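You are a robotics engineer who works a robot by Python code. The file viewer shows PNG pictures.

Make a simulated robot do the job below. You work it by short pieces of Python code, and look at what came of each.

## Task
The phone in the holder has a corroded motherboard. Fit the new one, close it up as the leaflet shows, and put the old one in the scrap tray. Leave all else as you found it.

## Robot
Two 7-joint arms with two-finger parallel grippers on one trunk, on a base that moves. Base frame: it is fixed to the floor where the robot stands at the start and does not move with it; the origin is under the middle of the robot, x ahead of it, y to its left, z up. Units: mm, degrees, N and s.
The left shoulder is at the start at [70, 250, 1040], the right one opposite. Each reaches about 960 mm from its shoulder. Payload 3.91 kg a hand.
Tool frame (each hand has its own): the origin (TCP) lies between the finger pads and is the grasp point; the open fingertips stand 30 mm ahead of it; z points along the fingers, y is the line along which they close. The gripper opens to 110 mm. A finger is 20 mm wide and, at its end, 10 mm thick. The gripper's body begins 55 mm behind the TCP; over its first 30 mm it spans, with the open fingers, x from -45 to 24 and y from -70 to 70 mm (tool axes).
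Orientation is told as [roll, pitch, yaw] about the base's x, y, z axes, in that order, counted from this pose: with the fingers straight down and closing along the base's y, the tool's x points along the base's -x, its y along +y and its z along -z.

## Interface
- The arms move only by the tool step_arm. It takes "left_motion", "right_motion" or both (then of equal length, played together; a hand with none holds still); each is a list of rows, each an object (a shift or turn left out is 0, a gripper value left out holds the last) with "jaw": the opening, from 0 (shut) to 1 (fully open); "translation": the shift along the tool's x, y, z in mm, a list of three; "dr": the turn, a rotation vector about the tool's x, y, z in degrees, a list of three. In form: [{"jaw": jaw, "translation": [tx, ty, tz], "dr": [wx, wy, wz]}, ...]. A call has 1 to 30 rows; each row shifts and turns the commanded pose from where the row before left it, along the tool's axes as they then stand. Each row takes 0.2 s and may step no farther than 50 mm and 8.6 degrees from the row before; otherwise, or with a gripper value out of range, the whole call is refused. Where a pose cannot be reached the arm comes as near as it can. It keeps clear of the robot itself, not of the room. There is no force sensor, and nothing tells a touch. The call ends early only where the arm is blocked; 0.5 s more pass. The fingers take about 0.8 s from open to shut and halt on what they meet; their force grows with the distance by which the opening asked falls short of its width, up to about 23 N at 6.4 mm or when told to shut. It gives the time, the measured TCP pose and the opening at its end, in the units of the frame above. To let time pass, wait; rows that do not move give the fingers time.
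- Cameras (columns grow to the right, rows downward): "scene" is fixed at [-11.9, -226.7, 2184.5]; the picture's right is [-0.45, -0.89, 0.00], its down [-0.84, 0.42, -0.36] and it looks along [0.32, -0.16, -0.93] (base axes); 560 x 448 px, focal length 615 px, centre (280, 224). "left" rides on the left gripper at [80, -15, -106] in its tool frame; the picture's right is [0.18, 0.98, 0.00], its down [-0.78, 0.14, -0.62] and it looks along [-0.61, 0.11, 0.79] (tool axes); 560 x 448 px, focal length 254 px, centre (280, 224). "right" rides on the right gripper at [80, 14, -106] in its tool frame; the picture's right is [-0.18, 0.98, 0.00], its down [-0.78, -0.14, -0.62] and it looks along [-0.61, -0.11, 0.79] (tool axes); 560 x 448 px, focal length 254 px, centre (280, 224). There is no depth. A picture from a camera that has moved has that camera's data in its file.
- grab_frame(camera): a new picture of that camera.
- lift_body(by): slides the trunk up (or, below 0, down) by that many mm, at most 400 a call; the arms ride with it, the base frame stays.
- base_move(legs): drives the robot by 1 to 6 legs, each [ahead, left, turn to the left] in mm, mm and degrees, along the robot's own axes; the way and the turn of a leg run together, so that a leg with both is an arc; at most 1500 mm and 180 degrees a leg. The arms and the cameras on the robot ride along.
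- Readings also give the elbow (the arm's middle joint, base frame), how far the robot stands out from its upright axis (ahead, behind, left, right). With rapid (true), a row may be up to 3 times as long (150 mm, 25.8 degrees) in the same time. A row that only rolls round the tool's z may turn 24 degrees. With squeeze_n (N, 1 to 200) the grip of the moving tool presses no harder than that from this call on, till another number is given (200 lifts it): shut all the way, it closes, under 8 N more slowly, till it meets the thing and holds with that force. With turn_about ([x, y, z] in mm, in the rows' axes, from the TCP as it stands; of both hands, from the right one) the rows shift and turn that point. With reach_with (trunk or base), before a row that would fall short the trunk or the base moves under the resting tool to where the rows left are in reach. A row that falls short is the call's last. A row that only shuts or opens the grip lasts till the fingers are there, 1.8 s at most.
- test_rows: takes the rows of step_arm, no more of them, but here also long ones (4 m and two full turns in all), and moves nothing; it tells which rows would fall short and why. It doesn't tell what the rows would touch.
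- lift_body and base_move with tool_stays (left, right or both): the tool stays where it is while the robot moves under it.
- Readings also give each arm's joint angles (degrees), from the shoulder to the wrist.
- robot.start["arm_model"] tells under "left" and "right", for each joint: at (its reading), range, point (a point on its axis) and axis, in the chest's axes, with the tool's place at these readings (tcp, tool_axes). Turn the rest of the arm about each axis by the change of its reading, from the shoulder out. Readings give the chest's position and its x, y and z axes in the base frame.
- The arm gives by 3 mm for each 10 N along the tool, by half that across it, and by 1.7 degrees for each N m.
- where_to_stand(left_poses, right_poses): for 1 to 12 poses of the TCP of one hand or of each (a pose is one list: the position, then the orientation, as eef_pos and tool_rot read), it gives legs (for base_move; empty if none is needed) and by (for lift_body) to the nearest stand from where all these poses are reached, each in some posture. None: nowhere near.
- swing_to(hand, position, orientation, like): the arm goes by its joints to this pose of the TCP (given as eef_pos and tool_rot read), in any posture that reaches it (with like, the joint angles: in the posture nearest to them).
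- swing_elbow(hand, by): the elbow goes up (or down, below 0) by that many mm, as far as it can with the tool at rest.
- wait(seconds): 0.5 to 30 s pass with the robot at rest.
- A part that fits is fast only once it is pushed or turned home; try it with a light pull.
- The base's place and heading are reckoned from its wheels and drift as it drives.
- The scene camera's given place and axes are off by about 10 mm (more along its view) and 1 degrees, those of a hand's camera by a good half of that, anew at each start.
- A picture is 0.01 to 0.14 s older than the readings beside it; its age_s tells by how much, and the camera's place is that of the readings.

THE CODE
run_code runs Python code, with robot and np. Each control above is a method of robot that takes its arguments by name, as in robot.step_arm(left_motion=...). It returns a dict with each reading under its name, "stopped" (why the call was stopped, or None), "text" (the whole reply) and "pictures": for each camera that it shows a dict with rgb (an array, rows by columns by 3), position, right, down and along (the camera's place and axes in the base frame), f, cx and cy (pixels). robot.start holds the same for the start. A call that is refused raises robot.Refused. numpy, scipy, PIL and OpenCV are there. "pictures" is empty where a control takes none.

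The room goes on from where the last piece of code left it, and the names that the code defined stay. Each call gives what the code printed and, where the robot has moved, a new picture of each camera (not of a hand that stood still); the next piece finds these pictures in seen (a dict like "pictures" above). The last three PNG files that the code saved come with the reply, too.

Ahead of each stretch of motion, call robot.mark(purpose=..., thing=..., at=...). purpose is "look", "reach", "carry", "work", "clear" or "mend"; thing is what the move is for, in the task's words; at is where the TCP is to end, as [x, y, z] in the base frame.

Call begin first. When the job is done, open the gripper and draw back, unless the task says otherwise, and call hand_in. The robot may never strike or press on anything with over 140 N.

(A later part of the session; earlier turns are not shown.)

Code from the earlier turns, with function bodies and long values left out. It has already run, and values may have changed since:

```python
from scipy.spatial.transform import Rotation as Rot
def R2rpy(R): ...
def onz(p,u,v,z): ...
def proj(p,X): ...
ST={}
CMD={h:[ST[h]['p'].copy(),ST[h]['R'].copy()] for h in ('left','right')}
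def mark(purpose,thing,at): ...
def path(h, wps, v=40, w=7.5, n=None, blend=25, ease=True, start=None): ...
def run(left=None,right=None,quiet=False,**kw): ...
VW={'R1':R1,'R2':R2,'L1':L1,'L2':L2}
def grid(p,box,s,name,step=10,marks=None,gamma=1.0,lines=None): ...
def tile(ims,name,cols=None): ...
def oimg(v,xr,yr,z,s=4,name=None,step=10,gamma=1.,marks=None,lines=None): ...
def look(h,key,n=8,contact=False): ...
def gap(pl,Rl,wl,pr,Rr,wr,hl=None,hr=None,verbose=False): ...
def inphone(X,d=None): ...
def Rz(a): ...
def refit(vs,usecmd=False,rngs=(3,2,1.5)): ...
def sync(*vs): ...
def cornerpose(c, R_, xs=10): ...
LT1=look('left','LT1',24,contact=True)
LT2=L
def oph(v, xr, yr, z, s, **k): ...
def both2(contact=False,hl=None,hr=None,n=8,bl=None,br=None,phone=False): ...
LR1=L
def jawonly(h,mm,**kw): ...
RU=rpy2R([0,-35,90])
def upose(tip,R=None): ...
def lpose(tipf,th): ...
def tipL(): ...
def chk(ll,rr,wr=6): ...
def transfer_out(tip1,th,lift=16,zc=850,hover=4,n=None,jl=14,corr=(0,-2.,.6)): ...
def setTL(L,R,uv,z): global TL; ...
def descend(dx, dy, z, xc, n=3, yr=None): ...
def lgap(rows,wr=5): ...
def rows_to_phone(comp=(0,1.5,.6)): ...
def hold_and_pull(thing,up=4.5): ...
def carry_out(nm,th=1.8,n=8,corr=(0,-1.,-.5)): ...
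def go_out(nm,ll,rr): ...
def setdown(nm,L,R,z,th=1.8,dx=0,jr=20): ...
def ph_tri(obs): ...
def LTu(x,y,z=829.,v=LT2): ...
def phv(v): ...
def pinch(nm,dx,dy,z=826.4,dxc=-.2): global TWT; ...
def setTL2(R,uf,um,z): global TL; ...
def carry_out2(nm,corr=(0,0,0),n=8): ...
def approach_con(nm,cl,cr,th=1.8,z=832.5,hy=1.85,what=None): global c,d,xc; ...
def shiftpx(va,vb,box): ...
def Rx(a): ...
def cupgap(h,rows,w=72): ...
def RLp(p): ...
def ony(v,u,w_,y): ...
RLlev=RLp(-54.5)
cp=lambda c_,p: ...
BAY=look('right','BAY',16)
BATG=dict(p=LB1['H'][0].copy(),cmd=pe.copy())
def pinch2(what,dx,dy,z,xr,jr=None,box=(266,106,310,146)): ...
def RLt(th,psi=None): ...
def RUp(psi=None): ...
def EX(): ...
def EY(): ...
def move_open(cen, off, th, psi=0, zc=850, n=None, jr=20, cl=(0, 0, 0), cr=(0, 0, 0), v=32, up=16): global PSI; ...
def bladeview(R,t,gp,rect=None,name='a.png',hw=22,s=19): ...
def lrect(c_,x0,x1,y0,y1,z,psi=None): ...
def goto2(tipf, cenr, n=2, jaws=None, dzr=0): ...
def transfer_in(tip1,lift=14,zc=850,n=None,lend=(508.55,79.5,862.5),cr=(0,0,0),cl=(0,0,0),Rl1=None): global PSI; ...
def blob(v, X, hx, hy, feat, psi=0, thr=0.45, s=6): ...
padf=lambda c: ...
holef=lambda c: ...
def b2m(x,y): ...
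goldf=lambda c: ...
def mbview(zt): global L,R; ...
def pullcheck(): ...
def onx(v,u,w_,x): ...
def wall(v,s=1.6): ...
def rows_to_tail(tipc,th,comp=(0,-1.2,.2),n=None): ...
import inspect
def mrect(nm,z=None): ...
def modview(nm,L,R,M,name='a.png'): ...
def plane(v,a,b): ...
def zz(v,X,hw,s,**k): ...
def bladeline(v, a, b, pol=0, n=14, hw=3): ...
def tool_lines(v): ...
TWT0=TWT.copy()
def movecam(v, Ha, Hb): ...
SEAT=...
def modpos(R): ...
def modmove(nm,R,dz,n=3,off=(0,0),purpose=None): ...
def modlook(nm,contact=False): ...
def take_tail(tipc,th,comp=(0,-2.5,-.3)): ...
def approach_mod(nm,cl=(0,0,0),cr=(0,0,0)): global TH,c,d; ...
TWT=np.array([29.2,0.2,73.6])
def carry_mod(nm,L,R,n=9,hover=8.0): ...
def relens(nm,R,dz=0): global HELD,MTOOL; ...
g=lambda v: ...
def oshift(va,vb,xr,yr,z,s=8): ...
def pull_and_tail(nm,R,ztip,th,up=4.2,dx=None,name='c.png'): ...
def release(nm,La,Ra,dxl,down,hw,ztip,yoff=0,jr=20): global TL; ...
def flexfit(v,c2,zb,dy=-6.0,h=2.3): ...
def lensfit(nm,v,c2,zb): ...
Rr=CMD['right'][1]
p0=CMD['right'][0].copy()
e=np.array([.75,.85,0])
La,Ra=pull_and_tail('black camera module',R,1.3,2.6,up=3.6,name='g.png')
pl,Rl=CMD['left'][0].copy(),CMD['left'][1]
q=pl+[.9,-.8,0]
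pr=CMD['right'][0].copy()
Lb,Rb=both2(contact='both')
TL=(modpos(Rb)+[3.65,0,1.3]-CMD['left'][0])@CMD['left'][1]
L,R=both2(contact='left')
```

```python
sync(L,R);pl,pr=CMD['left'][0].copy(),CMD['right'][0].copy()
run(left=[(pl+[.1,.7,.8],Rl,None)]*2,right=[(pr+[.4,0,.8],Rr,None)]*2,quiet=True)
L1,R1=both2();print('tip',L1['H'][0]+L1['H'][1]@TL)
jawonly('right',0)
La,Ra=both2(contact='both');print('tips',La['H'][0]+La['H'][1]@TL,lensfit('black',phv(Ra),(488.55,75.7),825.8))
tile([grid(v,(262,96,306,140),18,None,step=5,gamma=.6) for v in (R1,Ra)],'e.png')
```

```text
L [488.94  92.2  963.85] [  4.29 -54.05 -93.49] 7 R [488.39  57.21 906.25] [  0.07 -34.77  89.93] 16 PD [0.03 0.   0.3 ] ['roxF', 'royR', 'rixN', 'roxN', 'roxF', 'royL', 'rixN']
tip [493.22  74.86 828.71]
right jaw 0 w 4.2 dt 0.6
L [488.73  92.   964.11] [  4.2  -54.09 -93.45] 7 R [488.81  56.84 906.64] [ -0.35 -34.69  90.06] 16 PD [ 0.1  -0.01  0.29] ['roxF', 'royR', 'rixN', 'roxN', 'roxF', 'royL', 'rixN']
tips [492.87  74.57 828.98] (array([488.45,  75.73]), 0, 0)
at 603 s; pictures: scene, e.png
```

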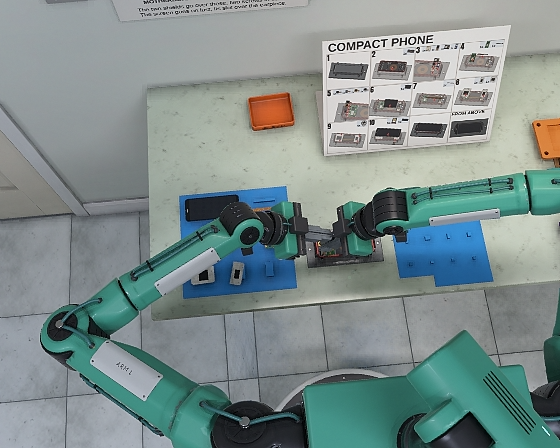

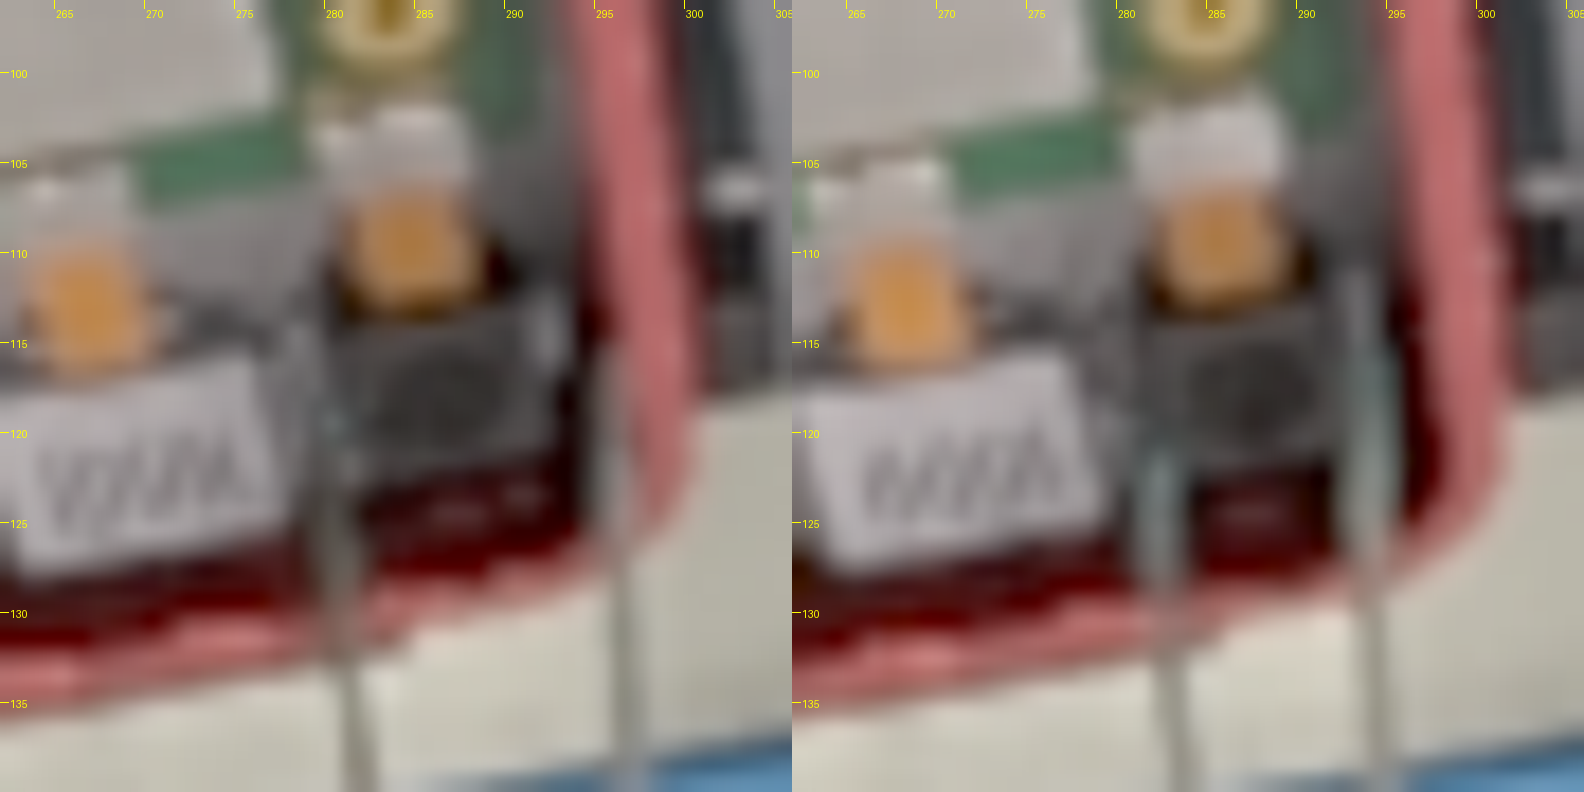

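```python
pl,pr=CMD['left'][0].copy(),CMD['right'][0].copy()
run(left=[(pl+[0,0,-z],Rl,None) for z in (.8,1.6,1.6)],right=[(pr+[0,0,-z],Rr,None) for z in (.9,1.9,1.9)],quiet=True)
L,Rp=both2(contact='both');print('w',ST['right']['w'],'moved',L['H'][0]-La['H'][0],Rp['H'][0]-Ra['H'][0],lensfit('black',phv(Rp),(488.55,75.7),825.8))
mark('work','light pull on the black camera module',pr+[0,0,2])
run(left=[(pl+[0,0,z],Rl,None) for z in (0,1.1,1.8)],right=[(pr+[0,0,z],Rr,None) for z in (0,1.3,2.2)],quiet=True)
L,R=both2(contact='both');print('w',ST['right']['w'],'moved',L['H'][0]-La['H'][0],R['H'][0]-Ra['H'][0])
print('black',lensfit('black',phv(R),(488.55,76.7),825.8)[0],'gold',lensfit('gold',phv(R),(512.7,76),825.8)[0][:2],'part',shiftpx(Rp,R,(280,101,292,116)),'ear',shiftpx(Rp,R,(260,104,278,128)))
tile([grid(v,(236,86,326,156),9,None,step=10,gamma=.7) for v in (Rp,R)],'f.png')
```

```text
L [488.26  92.52 963.47] [  4.33 -54.26 -93.6 ] 6 R [488.48  56.98 906.35] [ -0.54 -34.64  90.16] 16 PD [ 0.13 -0.03  0.29] ['roxF', 'rixN', 'roxN', 'roxF', 'royL', 'rixN']
w 4.2 moved [-0.47  0.52 -0.64] [-0.33  0.13 -0.29] (array([488.54,  75.63]), 0, 0)
L [488.17  92.06 964.76] [  4.18 -54.23 -93.37] 6 R [488.64  56.46 907.47] [ -0.41 -34.82  90.03] 16 PD [0.14 0.08 0.24] ['roxF', 'rixN', 'roxN', 'roxF', 'royL', 'rixN']
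w 4.2 moved [-0.56  0.07  0.65] [-0.17 -0.39  0.83]
black [488.48  76.44] gold [512.93  76.22] part (array([ 0.06, -0.14], dtype=float32), 0.994) ear (array([0.23, 0.03], dtype=float32), 0.968)
at 604 s; pictures: scene, f.png
```

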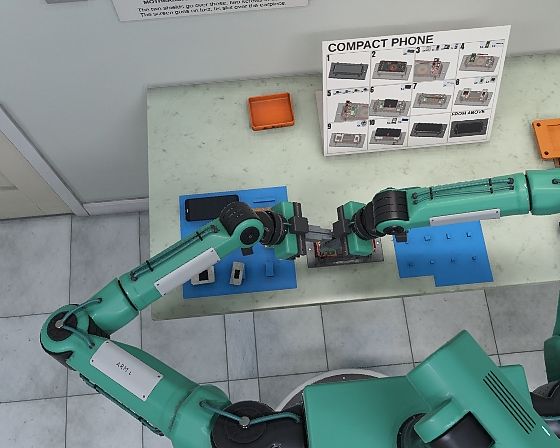

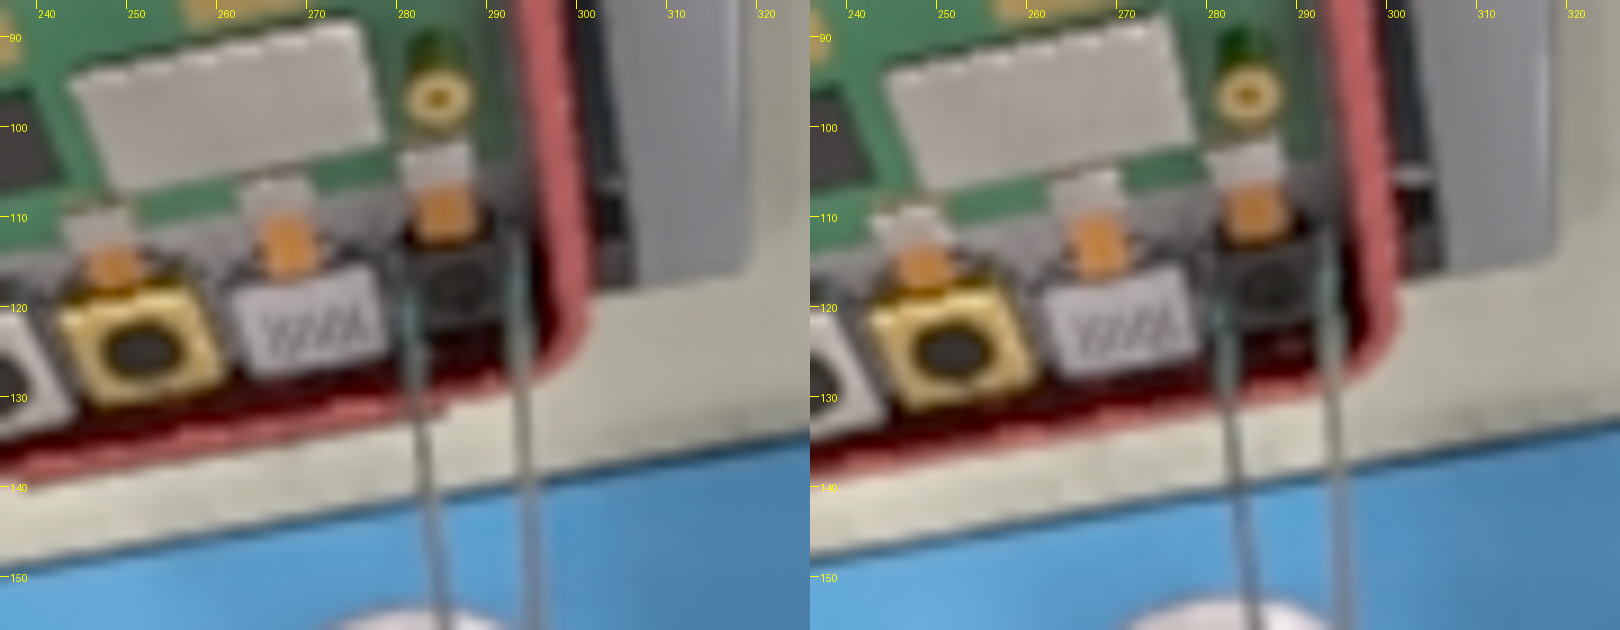

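```python
for i in range(217,260):
    if 'R%d'%i in VW and 'L%d'%i in VW:
        a,b=VW['L%d'%i],VW['R%d'%i]
        print(i,np.round(a['H'][0],1),np.round(R2rpy(a['H'][1])),round(a['w'],1),'|',np.round(b['H'][0]+b['H'][1]@TWT0,1),round(b['w'],1),'lag',np.round(b['H'][0]-b['cp'],1))
print(BATG if 'BATG' in globals() else None)
```

```text
217 [524.5  85.3 967.3] [  3. -54. -92.] 1.2 | [525.9  65.2 831.2] 19.7 lag [-0.3 -0.4  0.4]
218 [525.6  84.2 963.3] [  3. -54. -93.] 1.2 | [526.8  65.8 826.5] 10.1 lag [ 0.6  0.2 -0.1]
219 [525.4  84.2 963.6] [  3. -54. -93.] 1.2 | [527.1  64.9 826.4] 3.1 lag [ 0.3 -1.1 -0. ]
220 [508.8  78.5 849.3] [  0. -54. -90.] 58.5 | [526.8  65.1 826.5] 3.1 lag [-0.1 -0.4 -0.2]
221 [508.9  78.6 849.3] [ -0. -54. -90.] 58.5 | [526.1  65.1 833.4] 3.1 lag [ 0.2 -0.1 -1. ]
222 [577.7 177.  946.9] [  3. -54. -93.] 13.5 | [579.4 158.5 807.3] 3.1 lag [ 0.3  0.4 -1.1]
223 [577.5 176.5 940.1] [  3. -54. -93.] 0.9 | [579.3 158.3 804.1] 3.1 lag [-0.1  0.4 -1. ]
224 [577.2 176.5 940.2] [  3. -54. -93.] 0.9 | [579.2 158.1 804.1] 19.7 lag [-0.1 -0.3  0.5]
225 [517.1  67.6 968.5] [  3. -54. -92.] 0.9 | [517.9  47.9 831.3] 19.7 lag [ 0.1 -1.1  0.2]
226 [517.2  67.1 962.5] [  3. -54. -93.] 0.9 | [517.6  46.9 826.3] 10.3 lag [-0.2 -0.1  0.4]
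227 [517.   67.  962.3] [  3. -54. -92.] 0.9 | [517.9  46.8 826.3] 3.2 lag [-0.1 -0.9 -0.3]
228 [508.7  79.3 848.6] [ -0. -54. -90.] 58.5 | [517.6  46.7 826.4] 3.2 lag [-0.  -1.6 -0.4]
229 [508.7  79.4 848.5] [ -0. -54. -90.] 58.5 | [517.7  47.4 831.3] 3.2 lag [ 0.4 -0.9 -0.3]
230 [508.7  79.4 848.5] [ -0. -54. -90.] 58.5 | [517.5  47.5 834.9] 3.2 lag [ 0.3 -0.7 -0.6]
231 [504.8  44.8 864.5] [  0. -42. -90.] 55.5 | [517.   47.2 840.2] 3.2 lag [-0.3 -0.6  0.3]
232 [505.4  45.3 864.9] [ -0. -42. -90.] 44.3 | [517.4  47.1 840.2] 3.2 lag [-0.  -0.9  0.2]
233 [505.3  45.2 864.5] [ -0. -42. -90.] 44.3 | [517.3  46.  847.6] 1.3 lag [-0.4  0.6  0.6]
234 [552.9 363.  838. ] [ -0. -54. -90.] 44.3 | [519.1  57.2 846.1] 1.3 lag [ 0.2  0.2 -0. ]
235 [518.6  73.4 983.6] [  4. -54. -93.] 14.1 | [519.2  56.8 845.9] 1.3 lag [ 0.1 -0.4 -0.3]
236 [517.4  76.1 982. ] [  4. -54. -93.] 0.9 | [519.2  56.6 845.6] 20.5 lag [-0.  -0.1 -0.3]
237 [517.5  75.7 968.1] [  4. -54. -93.] 0.9 | [519.1  57.1 831.1] 6.9 lag [0.  0.2 0.7]
238 [517.7  75.6 963.2] [  4. -54. -94.] 0.9 | [519.3  56.  827.2] 7.0 lag [ 0.2 -0.5  0.3]
239 [517.8  75.7 963.3] [  4. -54. -94.] 0.9 | [519.4  56.1 827. ] 5.0 lag [-0.5 -0.8 -0.5]
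240 [508.6  79.5 848.7] [  0. -54. -90.] 58.8 | [519.3  55.5 827.1] 5.0 lag [-0.6 -1.4 -0.5]
241 [508.6  79.7 848.7] [  0. -54. -90.] 58.8 | [518.3  56.4 833.8] 5.0 lag [-0.1 -0.1 -1.1]
242 [556.6 213.  952.9] [  4. -54. -93.] 13.4 | [558.2 195.  816.1] 5.0 lag [-0.4  0.9 -0.8]
243 [556.4 213.3 948.4] [  4. -54. -93.] 1.2 | [558.1 195.6 812.4] 5.0 lag [-0.2  0.7  0.1]
244 [556.3 213.3 948.4] [  4. -54. -93.] 1.2 | [558.5 195.4 812.1] 20.2 lag [0.1 0.5 0.1]
245 [538.6 264.  945.7] [   4.  -54. -103.] 1.2 | [537.1 243.5 808.5] 20.2 lag [ 0.4 -1.7  0. ]
246 [537.2 263.2 942.2] [   4.  -54. -103.] 1.2 | [536.7 246.  806.4] 8.8 lag [-0.2  1.2 -0.2]
247 [536.4 263.  941.3] [   4.  -54. -103.] 1.2 | [537.2 244.7 804.2] 8.7 lag [-0.2 -0.   0.3]
248 [536.6 263.2 940.4] [   4.  -54. -103.] 1.2 | [536.8 244.8 805. ] 8.7 lag [ 0.  -0.   0.9]
249 [536.7 263.3 941.5] [   4.  -54. -103.] 1.2 | [535.7 245.1 804.6] 0.7 lag [ 1.1  0.3 -1.2]
250 [536.  263.4 942.5] [   4.  -54. -103.] 1.2 | [537.9 245.1 807.7] 8.1 lag [ 0.7 -0.   0.9]
251 [536.1 263.4 940.3] [   4.  -54. -103.] 1.2 | [536.  245.4 804.3] 8.0 lag [ 0.3 -0.   0.5]
252 [536.  263.6 940.3] [   4.  -54. -103.] 1.2 | [535.7 245.5 804. ] 5.5 lag [ 0.1  0.7 -1.1]
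253 [506.8  79.8 860.2] [ -0. -54. -90.] 72.0 | [517.5  55.7 837. ] 5.5 lag [-0.8 -1.7  0.6]
254 [506.7  79.7 860. ] [  0. -54. -90.] 72.0 | [519.4  57.1 832.7] 5.5 lag [0.7 0.2 0.1]
255 [506.7  79.6 860.1] [  0. -54. -90.] 72.0 | [518.8  56.7 830.1] 5.5 lag [ 1.1 -0.5 -1.6]
256 [506.6  79.7 860.2] [  0. -54. -90.] 72.0 | [518.9  56.4 827.1] 5.5 lag [ 0.4 -0.4 -0.8]
257 [506.4  79.6 860.1] [  0. -54. -90.] 72.0 | [518.7  56.1 826.9] 5.2 lag [ 0.1 -1.  -0.4]
258 [517.7  74.5 964.8] [  4. -54. -93.] 14.4 | [518.6  56.9 826.9] 5.2 lag [ 0.3 -0.8  0.3]
259 [517.3  75.  965.3] [  4. -54. -94.] 1.1 | [518.4  56.8 826.3] 10.2 lag [-0.4  0.9  0.7]
{'p': array([554.22, 362.76, 834.04]), 'cmd': array([553.3 , 362.92, 834.56])}
at 604 s; pictures: none, as the robot has not moved
```

```python
print(BAY['position'],R2rpy(BAY['H'][1]),LT1['position'],LT2['position'],LR1['position'])
brect=np.array([[482.5,-16,0],[527.3,-16,0],[527.3,42.5,0],[482.5,42.5,0],[482.5,-16,0]])
tile([oph(v,(474,542),(-50,70),z,7,step=10,gamma=.65,lines=[brect]) for v,z in ((BAY,826.5),(R,826.5),(VW['R225'],829.85),(LT2,829.85))],'a.png',2)
```

```text
[510.66 -89.16 961.86] [  0.02 -35.11  89.91] [497.32  50.11 992.96] [ 493.03   94.7  1009.26] [486.5   91.24 979.04]
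at 604 s; pictures: a.png
```

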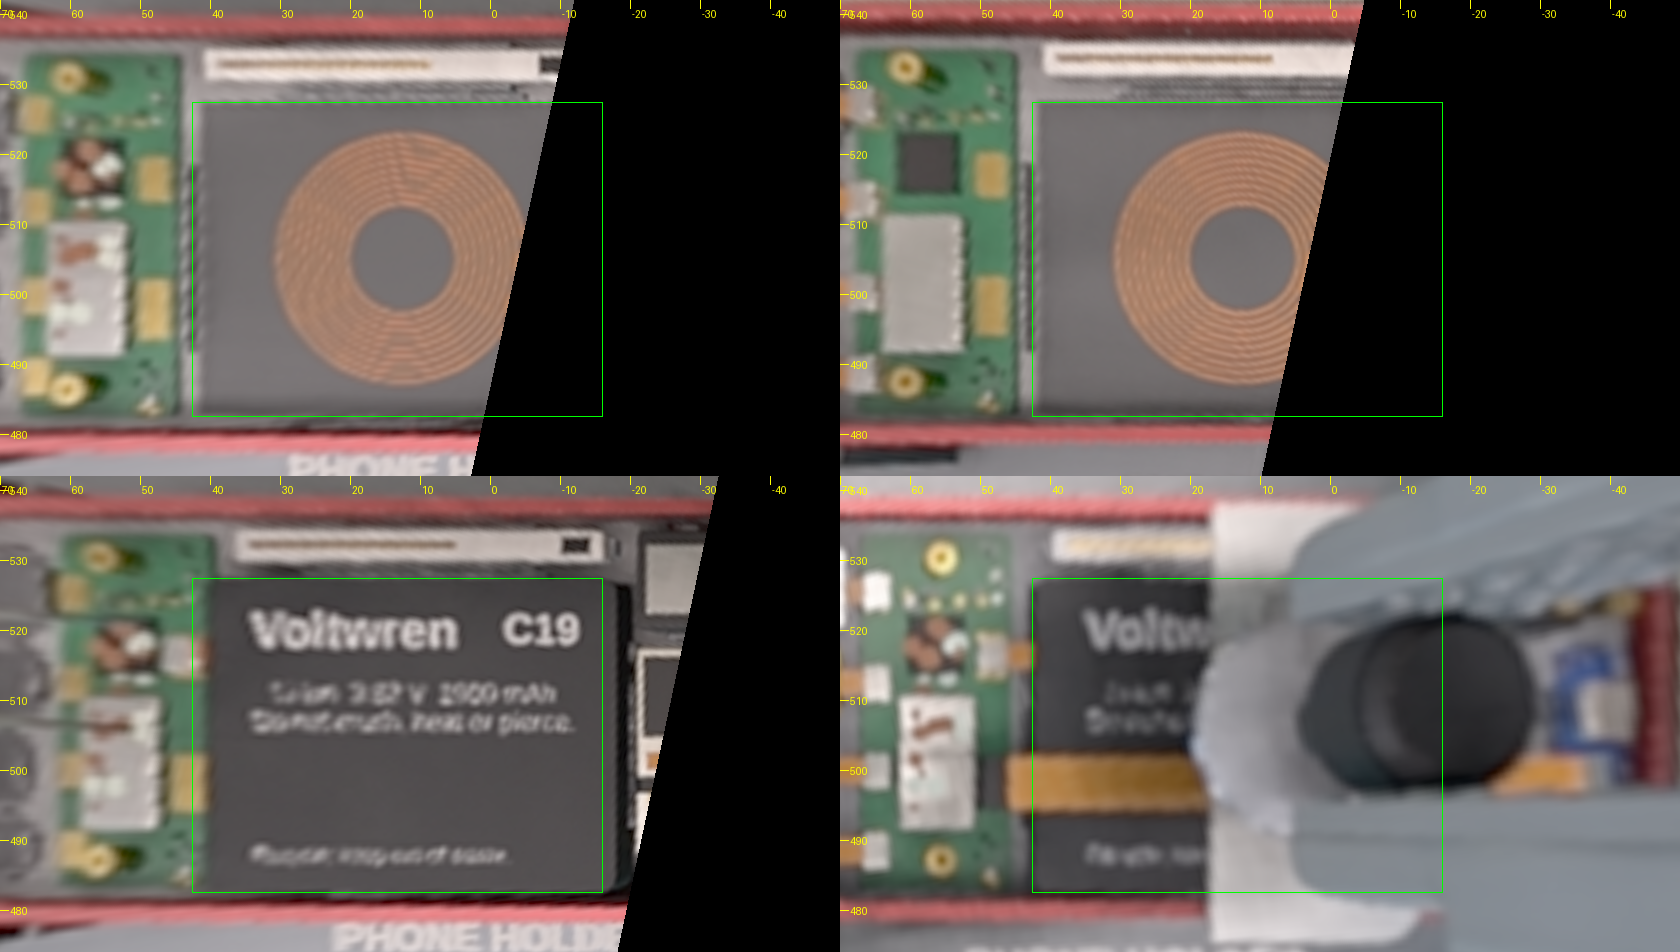

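```python
mark('clear','black camera module, let go',pr+[0,0,16])
run(left=[(pl+[0,0,z],Rl,None) for z in (.7,-.3,-.3,-.3)],right=[(pr+[0,0,z],Rr,j) for z,j in ((.9,None),(-.3,None),(-.3,7.5),(-.3,7.5))],quiet=True)
L,R=both2();sync(L,R);print(lensfit('black',phv(R),(488.55,75.7),825.8)[0],g(R),ST['right']['w'])
t0=tipL();pl,pr=CMD['left'][0].copy(),CMD['right'][0].copy()
t1=t0+[1,-2,15];ll=[];rr=[]
pe=upose(t1+[-.3,0,0])+[0,0,.8]
for f,g_,j in ((.25,0,None),(.65,.4,None),(1,1,None),(1,1,0),(1,1,0)):
    Rq=RLt(2.6+(0.6-2.6)*g_);tq=t0+(t1-t0)*[g_,g_,f];ll.append((tq-Rq@TL,Rq,None));rr.append((pr+(pe-pr)*[g_,g_,f],RU,j))
print([round(gap(a[0],a[1],1,b[0],b[1],8)) for a,b in zip(ll,rr)])
run(left=ll,right=rr,quiet=True)
L,R=both2(contact='both');print(ST['right']['w'],L['H'][0]+L['H'][1]@TL,R['H'][0]+R['H'][1]@TWT)
tile([grid(R,(256,86,320,150),12,None,step=5,gamma=.7,marks=[proj(R,L['H'][0]+L['H'][1]@TL)]),grid(R,(245,85,335,285),4,None,step=10,gamma=.75)],'a.png')
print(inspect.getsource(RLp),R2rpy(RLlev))
```

```text
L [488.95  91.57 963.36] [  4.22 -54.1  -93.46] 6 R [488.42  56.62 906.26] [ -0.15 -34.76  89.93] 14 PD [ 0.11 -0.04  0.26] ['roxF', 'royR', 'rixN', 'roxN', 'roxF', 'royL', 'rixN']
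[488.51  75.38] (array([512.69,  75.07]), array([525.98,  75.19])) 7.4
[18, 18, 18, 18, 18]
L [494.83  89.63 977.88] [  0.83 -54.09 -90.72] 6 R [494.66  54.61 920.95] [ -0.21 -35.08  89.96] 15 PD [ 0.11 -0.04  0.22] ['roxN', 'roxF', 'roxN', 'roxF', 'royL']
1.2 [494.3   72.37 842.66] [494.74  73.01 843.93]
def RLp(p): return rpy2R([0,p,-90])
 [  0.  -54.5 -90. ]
at 607 s; pictures: scene, right, left, a.png
```

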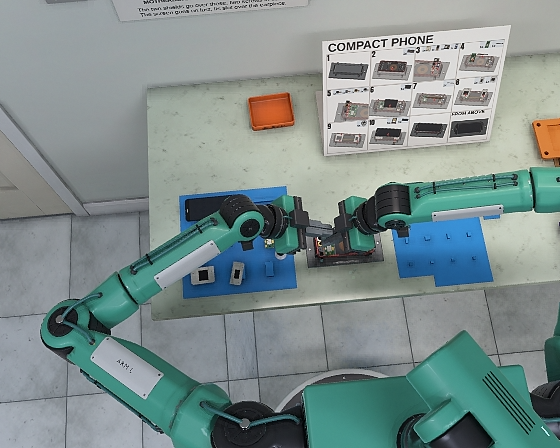

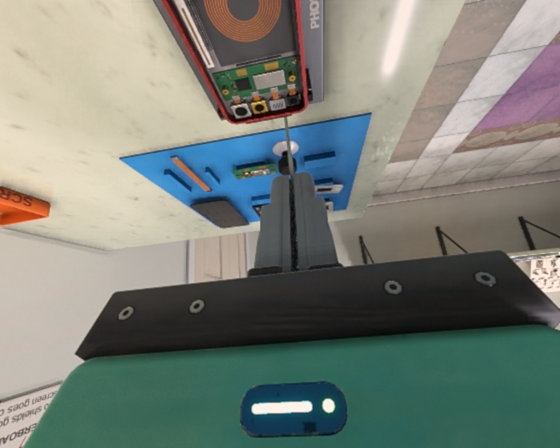

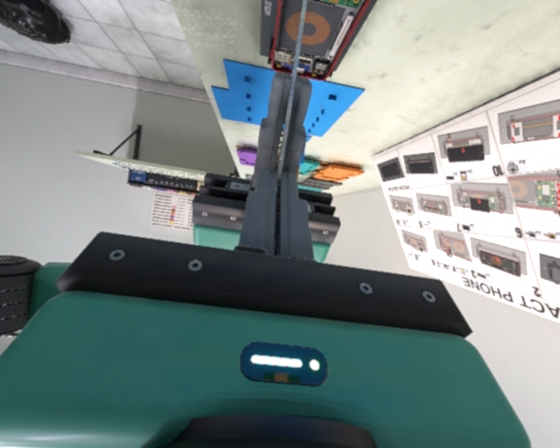

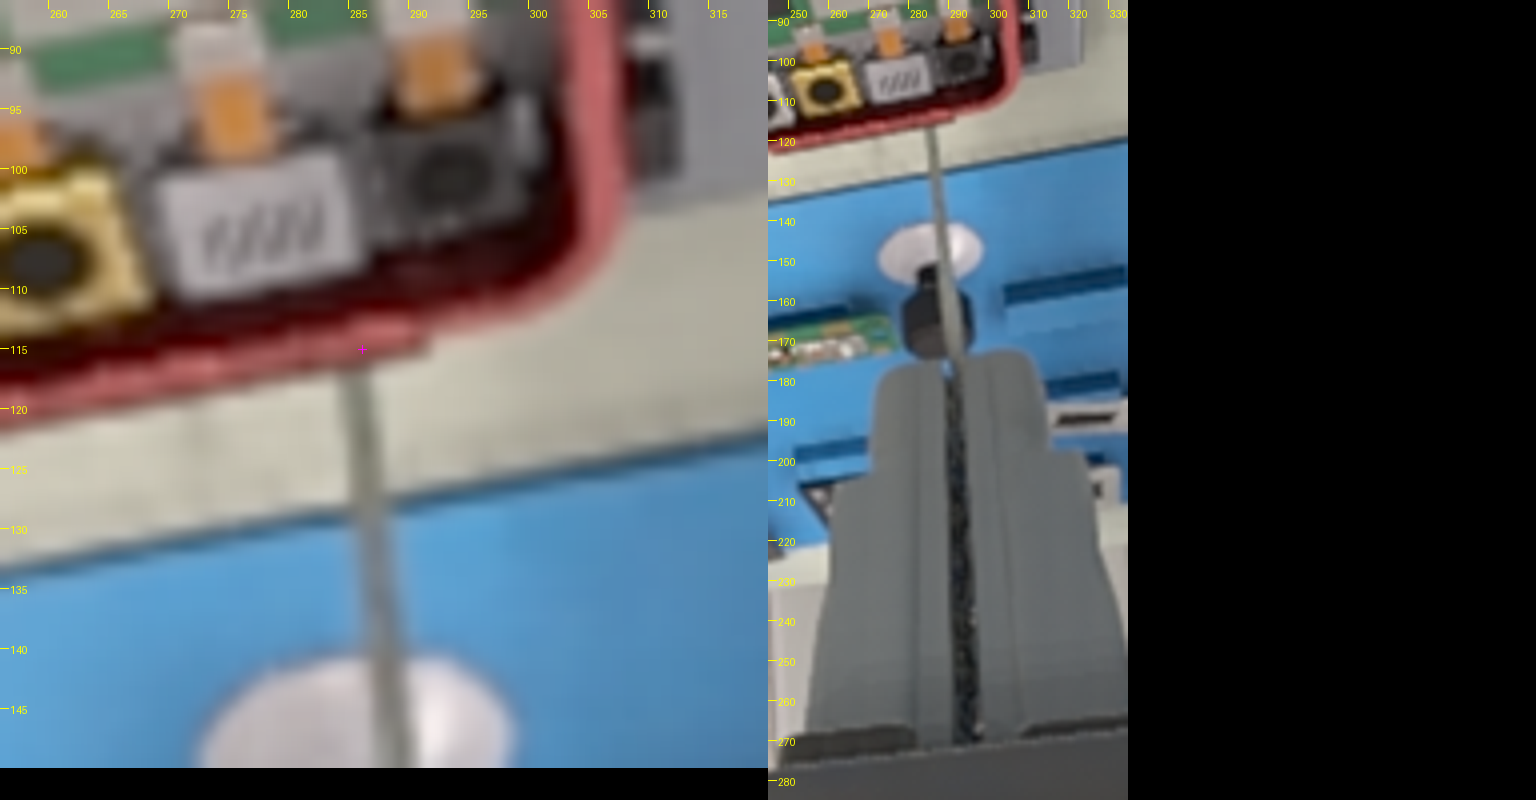

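```python
sync(L,R)
tz=842.7;TWS=(onz(R,285.3,116.0,tz)+[0,.75,0]-R['H'][0])@R['H'][1];print(TWS,onz(R,285.3,116.0,tz))
pl,Rl=CMD['left'][0].copy(),CMD['left'][1];pr=CMD['right'][0].copy()
pg=np.array([553.3,362.9,834.6])
ll=[(pl,Rl,22)]+path('left',[(pl+[2,28,0],Rl,40),(np.array([540,300,915.]),RLlev,58),(pg+[0,0,24],RLlev,58)],v=42,blend=25)
rr=[(pr,RU,None)]*3+path('right',[(np.array([510,-18,855.])-RU@TWS,RU)],v=22,n=len(ll)-3)
print(len(ll),[round(gap(a[0],a[1],a[2],b[0],b[1],2)) for a,b in zip(ll,rr)])
mark('reach','battery',ll[-1][0])
run(left=ll,right=rr,quiet=True)
L,R=both2();print('arrive',L['H'][0]-CMD['left'][0],R['H'][0]-CMD['right'][0])
tile([oimg(L,(520,590),(285,370),814.7,8,step=10,gamma=.65),oph(R,(474,542),(-40,60),826.5,8,step=10,gamma=.65,lines=[brect])],'a.png')
```

```text
[29.31 -0.06 75.03] [495.   73.  842.7]
10 [19, 30, 61, 90, 133, 182, 232, 279, 326, 350]
L [553.97 362.17 858.95] [  0.14 -54.55 -90.24] 12 R [509.18 -36.28 932.7 ] [ -0.17 -35.22  89.91] 13 PD [ 0.17 -0.01  0.19] ['roxN', 'roxF', 'royL', 'riyR']
arrive [ 0.67 -0.73  0.35] [-0.77  0.74 -0.58]
at 610 s; pictures: scene, right, left, a.png
```

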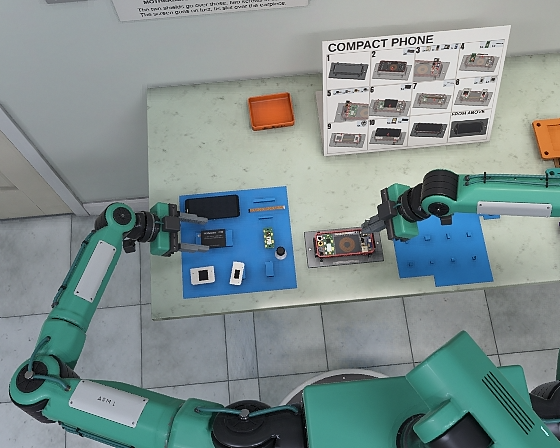

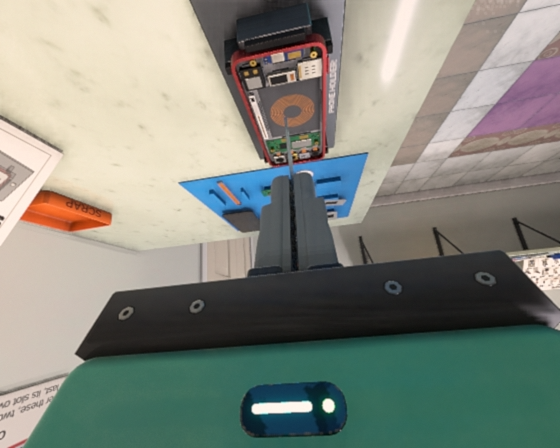

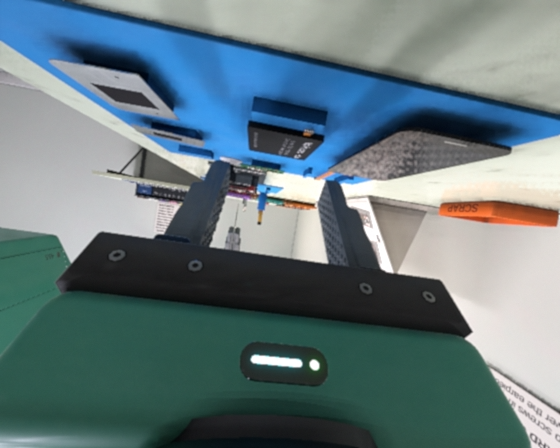

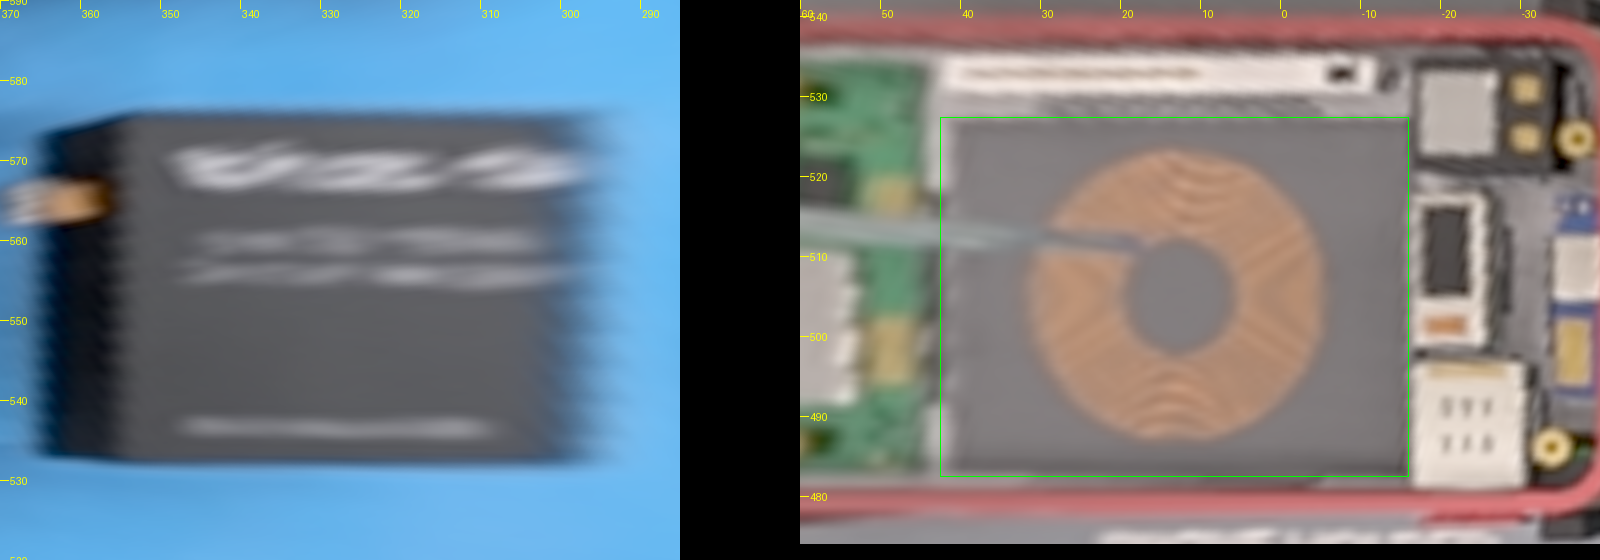

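```python
sync(L,R)
pg=cornerpose([554.0,347.3,811.2],RLlev)
ll=path('left',[(pg+[0,0,8],RLlev,54),(pg,RLlev,52)],v=10,blend=4)
mark('reach','battery',pg)
run(left=ll,quiet=True)
La=look('left','Lb0',8);refit([La],True) if False else None
La,Ra=both2();print('corner',La['H'][0]+La['H'][1]@[10,0,30])
grid(La,(215,140,345,215),12,'a.png',step=10,gamma=.6)
```

```text
L [552.63 365.57 836.65] [  0.02 -54.62 -90.22] 11 R [509.03 -35.96 932.68] [ -0.17 -35.17  89.9 ] 12 PD [0.15 0.   0.19] ['roxN', 'roxF', 'royL', 'riyR']
corner [552.57 346.91 811.12]
at 611 s; pictures: scene, left, a.png
```

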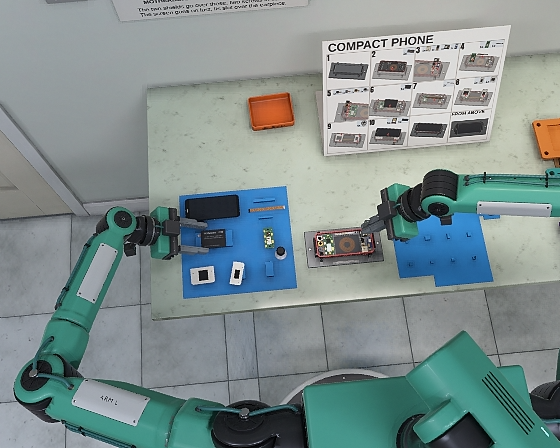

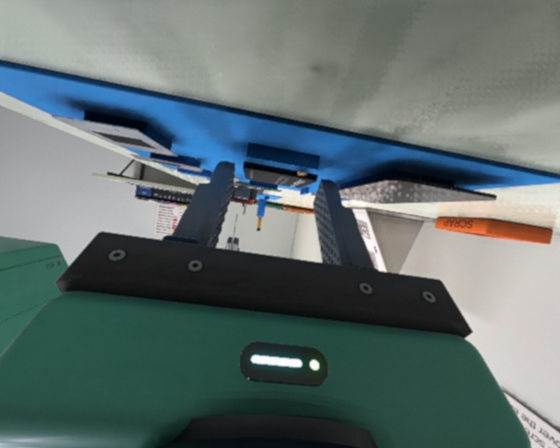

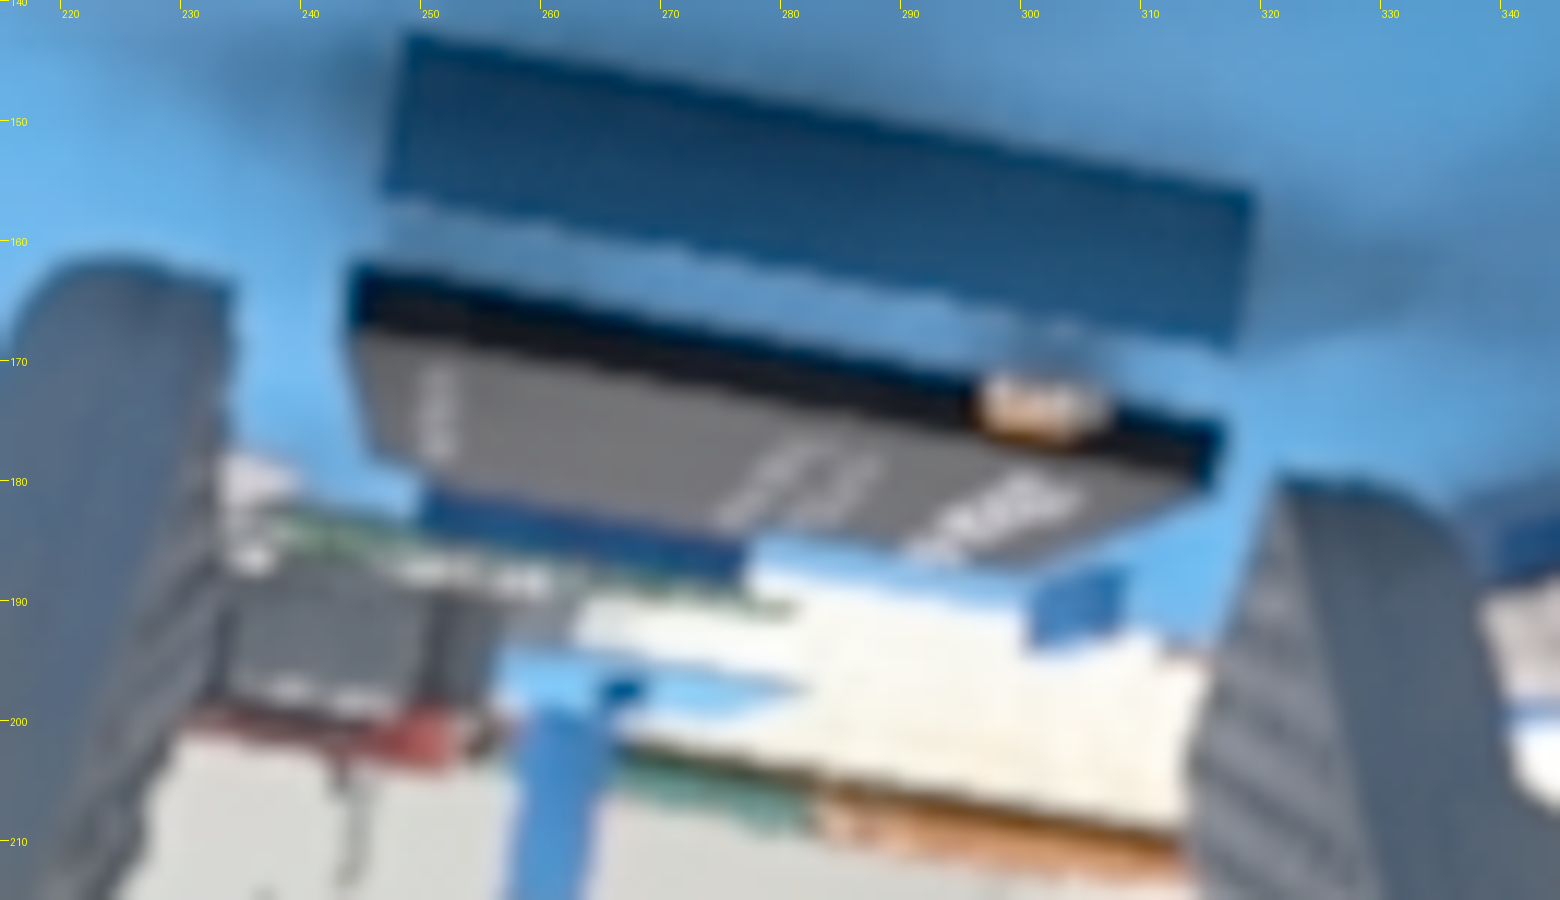

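```python
sync(La);pl=CMD['left'][0].copy();q=pl+[1.4,0,-.2]
run(left=[(q,RLlev,47),(q,RLlev,0),(q,RLlev,0),(q,RLlev,0),(q,RLlev,0)],quiet=True,squeeze_n=16)
L,R=both2(contact='left');print(ST['left']['w'],'corner',L['H'][0]+L['H'][1]@[10,0,30])
grid(L,(215,140,345,215),12,'b.png',step=10,gamma=.6)
for u in ((244,161.8),(317,175.3)): print(onz(La,*u,810.7))
for u in ((243.7,167.8),(316.2,180.8),(246,178),(299,187.8)): print(onz(La,*u,814.5))
```

```text
L [553.96 367.32 836.8 ] [  0.1  -54.4  -90.34] 15 R [509.1  -36.04 932.61] [ -0.16 -35.17  89.89] 12 PD [0.16 0.   0.19] ['roxN', 'roxF', 'royL', 'riyR']
44.2 corner [553.9  348.75 811.21]
[531.   350.68 810.7 ]
[575.74 349.59 810.7 ]
[531.5  352.87 814.5 ]
[575.16 352.54 814.5 ]
[531.02 301.19 814.5 ]
[574.37 296.93 814.5 ]
at 613 s; pictures: scene, left, b.png
```

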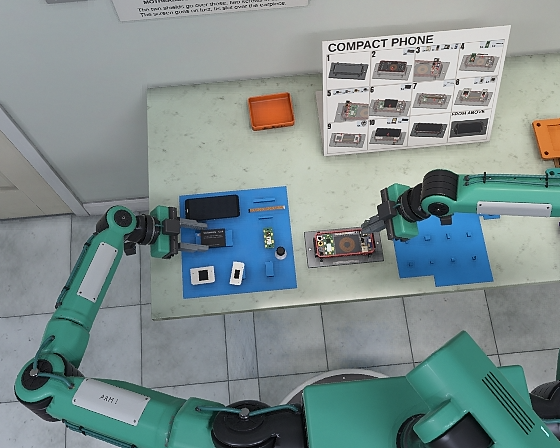

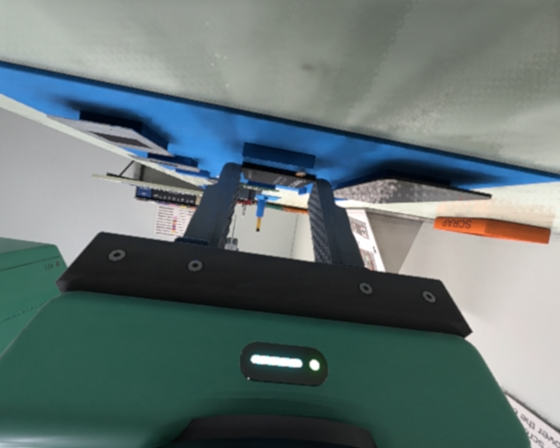

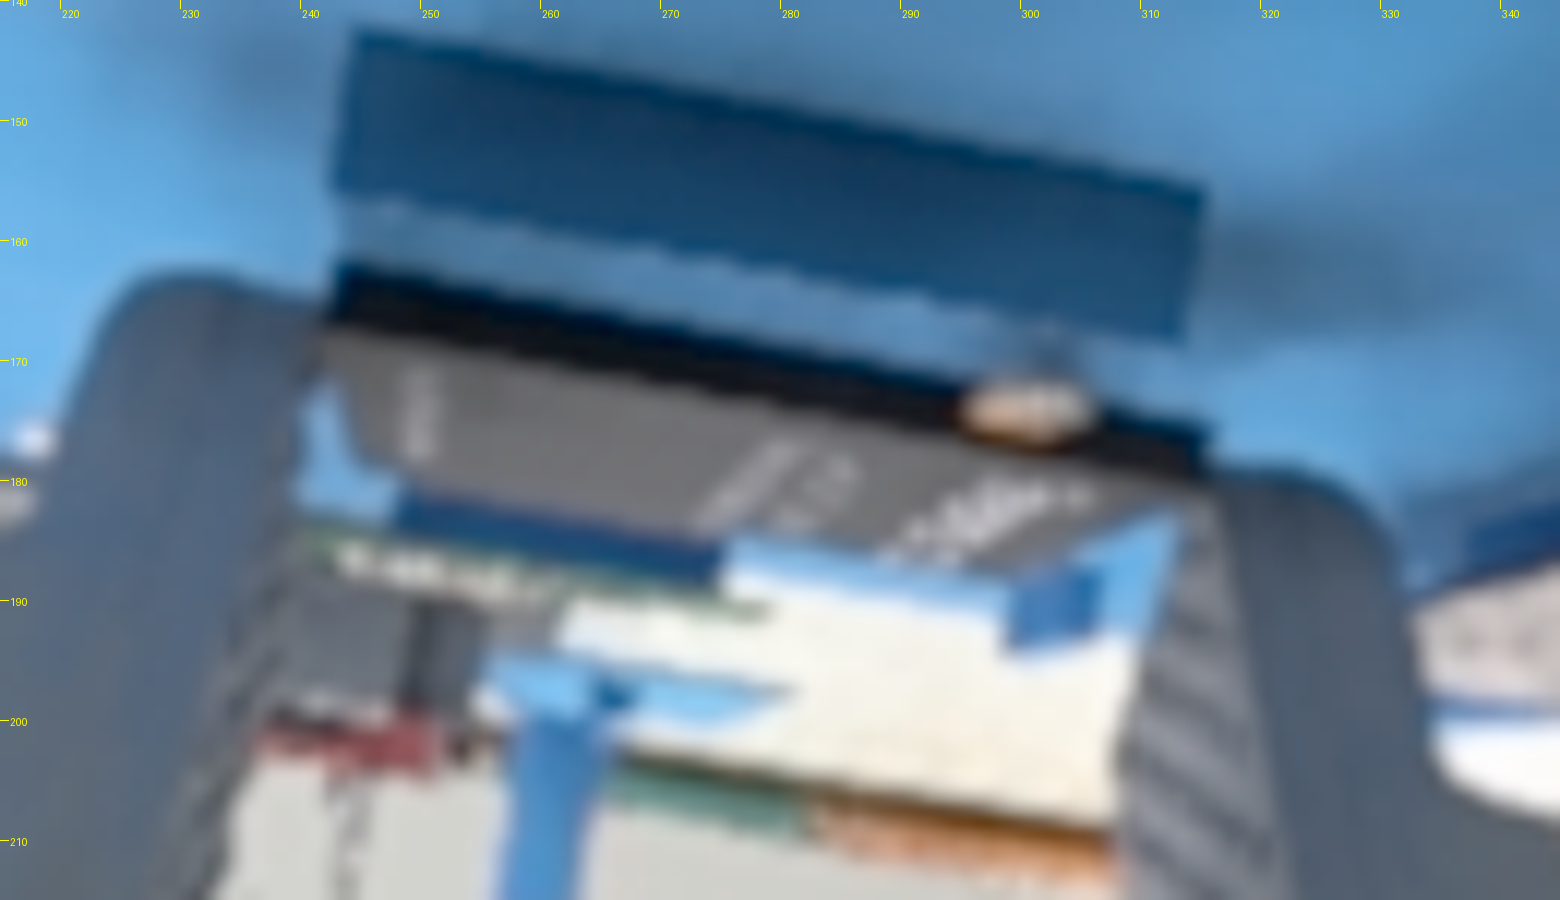

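```python
LB=L;sync(L);pl=CMD['left'][0].copy()
Rb_=RLp(-47);ph=cornerpose([504.9,37.5,842.5],Rb_)
mark('carry','battery, to its bay in the phone',ph)
run(left=[(pl+[0,0,z],RLlev,None) for z in (2.5,8,14)],quiet=True)
L=look('left','Lx',8);print(ST['left']['w'],shiftpx(LB,L,(250,164,310,182)))
tile([grid(v,(225,145,335,205),8,None,step=10,gamma=.6) for v in (LB,L)],'a.png',1)
```

```text
44.2 (array([-0.07,  0.44], dtype=float32), 0.706)
at 614 s; pictures: scene, left, a.png
```

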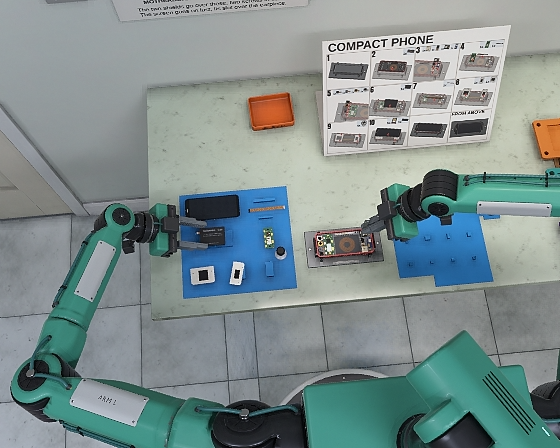

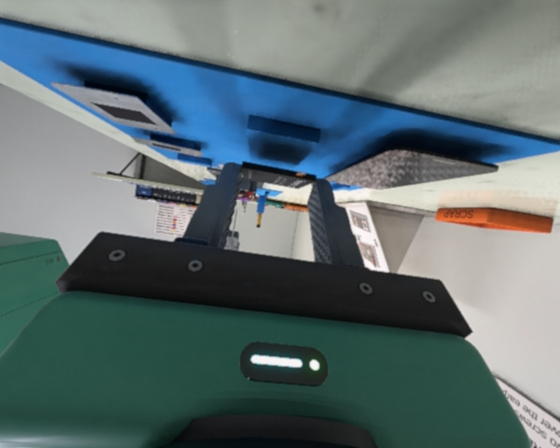

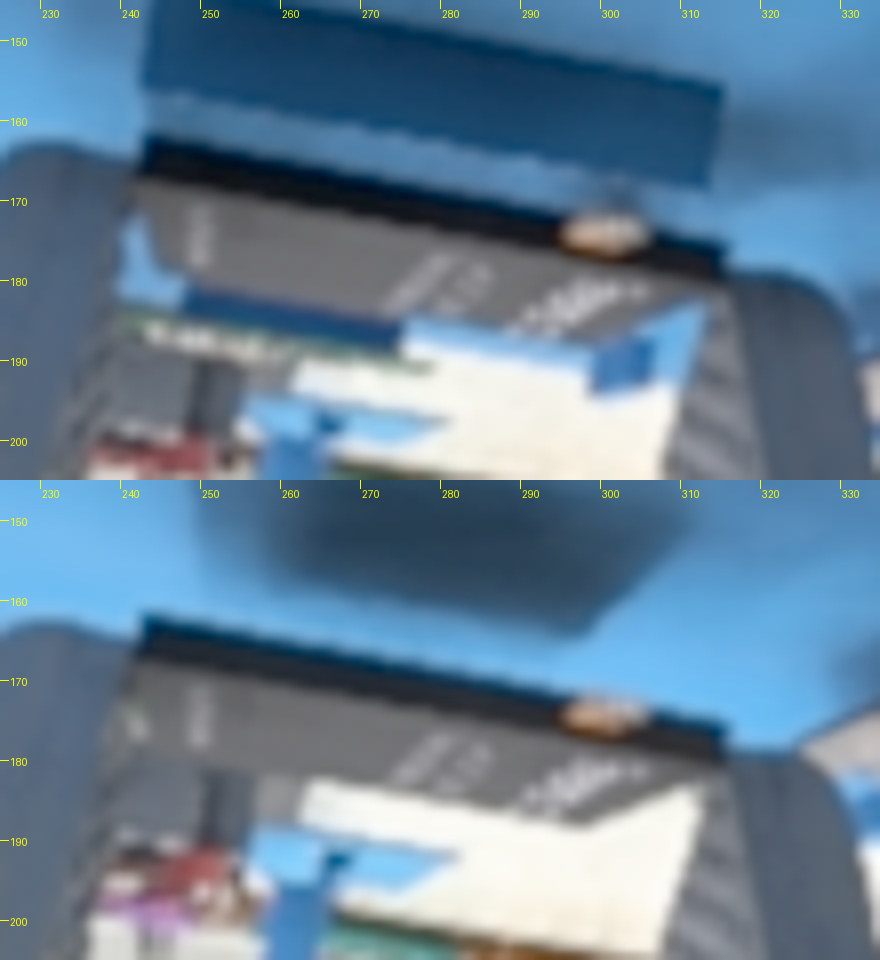

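```python
ph=cornerpose([504.9,37.5,841.5],Rb_)
ll=path('left',[(cornerpose([548,320,858],RLlev),RLlev),(cornerpose([508,90,858],Rb_),Rb_),(ph+[0,6,6],Rb_),(ph,Rb_)],v=32,w=4,blend=18)
print(len(ll),min(cupgap('left',ll,44)),[round(gap(a[0],a[1],44,*CMD['right'],2)) for a in ll])
run(left=ll,quiet=True)
L,R=both2();print(ST['left']['w'],'corner',L['H'][0]+L['H'][1]@[10,0,30],shiftpx(LB,L,(250,164,310,182)))
BT=(np.array([553.8,324.8,814.6])-LB['H'][0])@LB['H'][1];BR=LB['H'][1].T@Rz(-.3)
def batpose(L): return L['H'][0]+L['H'][1]@BT,L['H'][1]@BR
def batlines(cB,RB,th=3.8):
    q=np.array([[-1,-1,0],[1,-1,0],[1,1,0],[-1,1,0],[-1,-1,0]])*[22.2,29.25,0]
    return [cB+q@RB.T,cB+(q-[0,0,th])@RB.T]
cB,RB=batpose(L);print(cB,R2rpy(RB) if False else Rot.from_matrix(RB).as_rotvec(degrees=True))
tile([grid(R,(235,70,345,170),8,None,step=10,gamma=.6,lines=[proj(R,l) for l in batlines(cB,RB)]),grid(L,(225,115,335,215),8,None,step=10,gamma=.6,lines=[proj(L,l) for l in batlines(cB,RB)])],'a.png')
```

```text
12 26.5 [343, 319, 290, 260, 231, 201, 172, 143, 115, 89, 70, 66]
L [504.95  49.74 869.44] [ -0.04 -47.   -90.09] 7 R [508.91 -36.58 932.68] [ -0.2  -35.19  89.93] 12 PD [0.07 0.06 0.2 ] ['roxN', 'roxF', 'riyL', 'roxN', 'roxF', 'royL', 'riyR']
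44.2 corner [504.91  34.62 841.67] (array([ 0.71, -0.41], dtype=float32), 0.728)
[504.87  10.44 841.94] [ 7.41  0.08 -0.16]
at 617 s; pictures: scene, left, a.png
```

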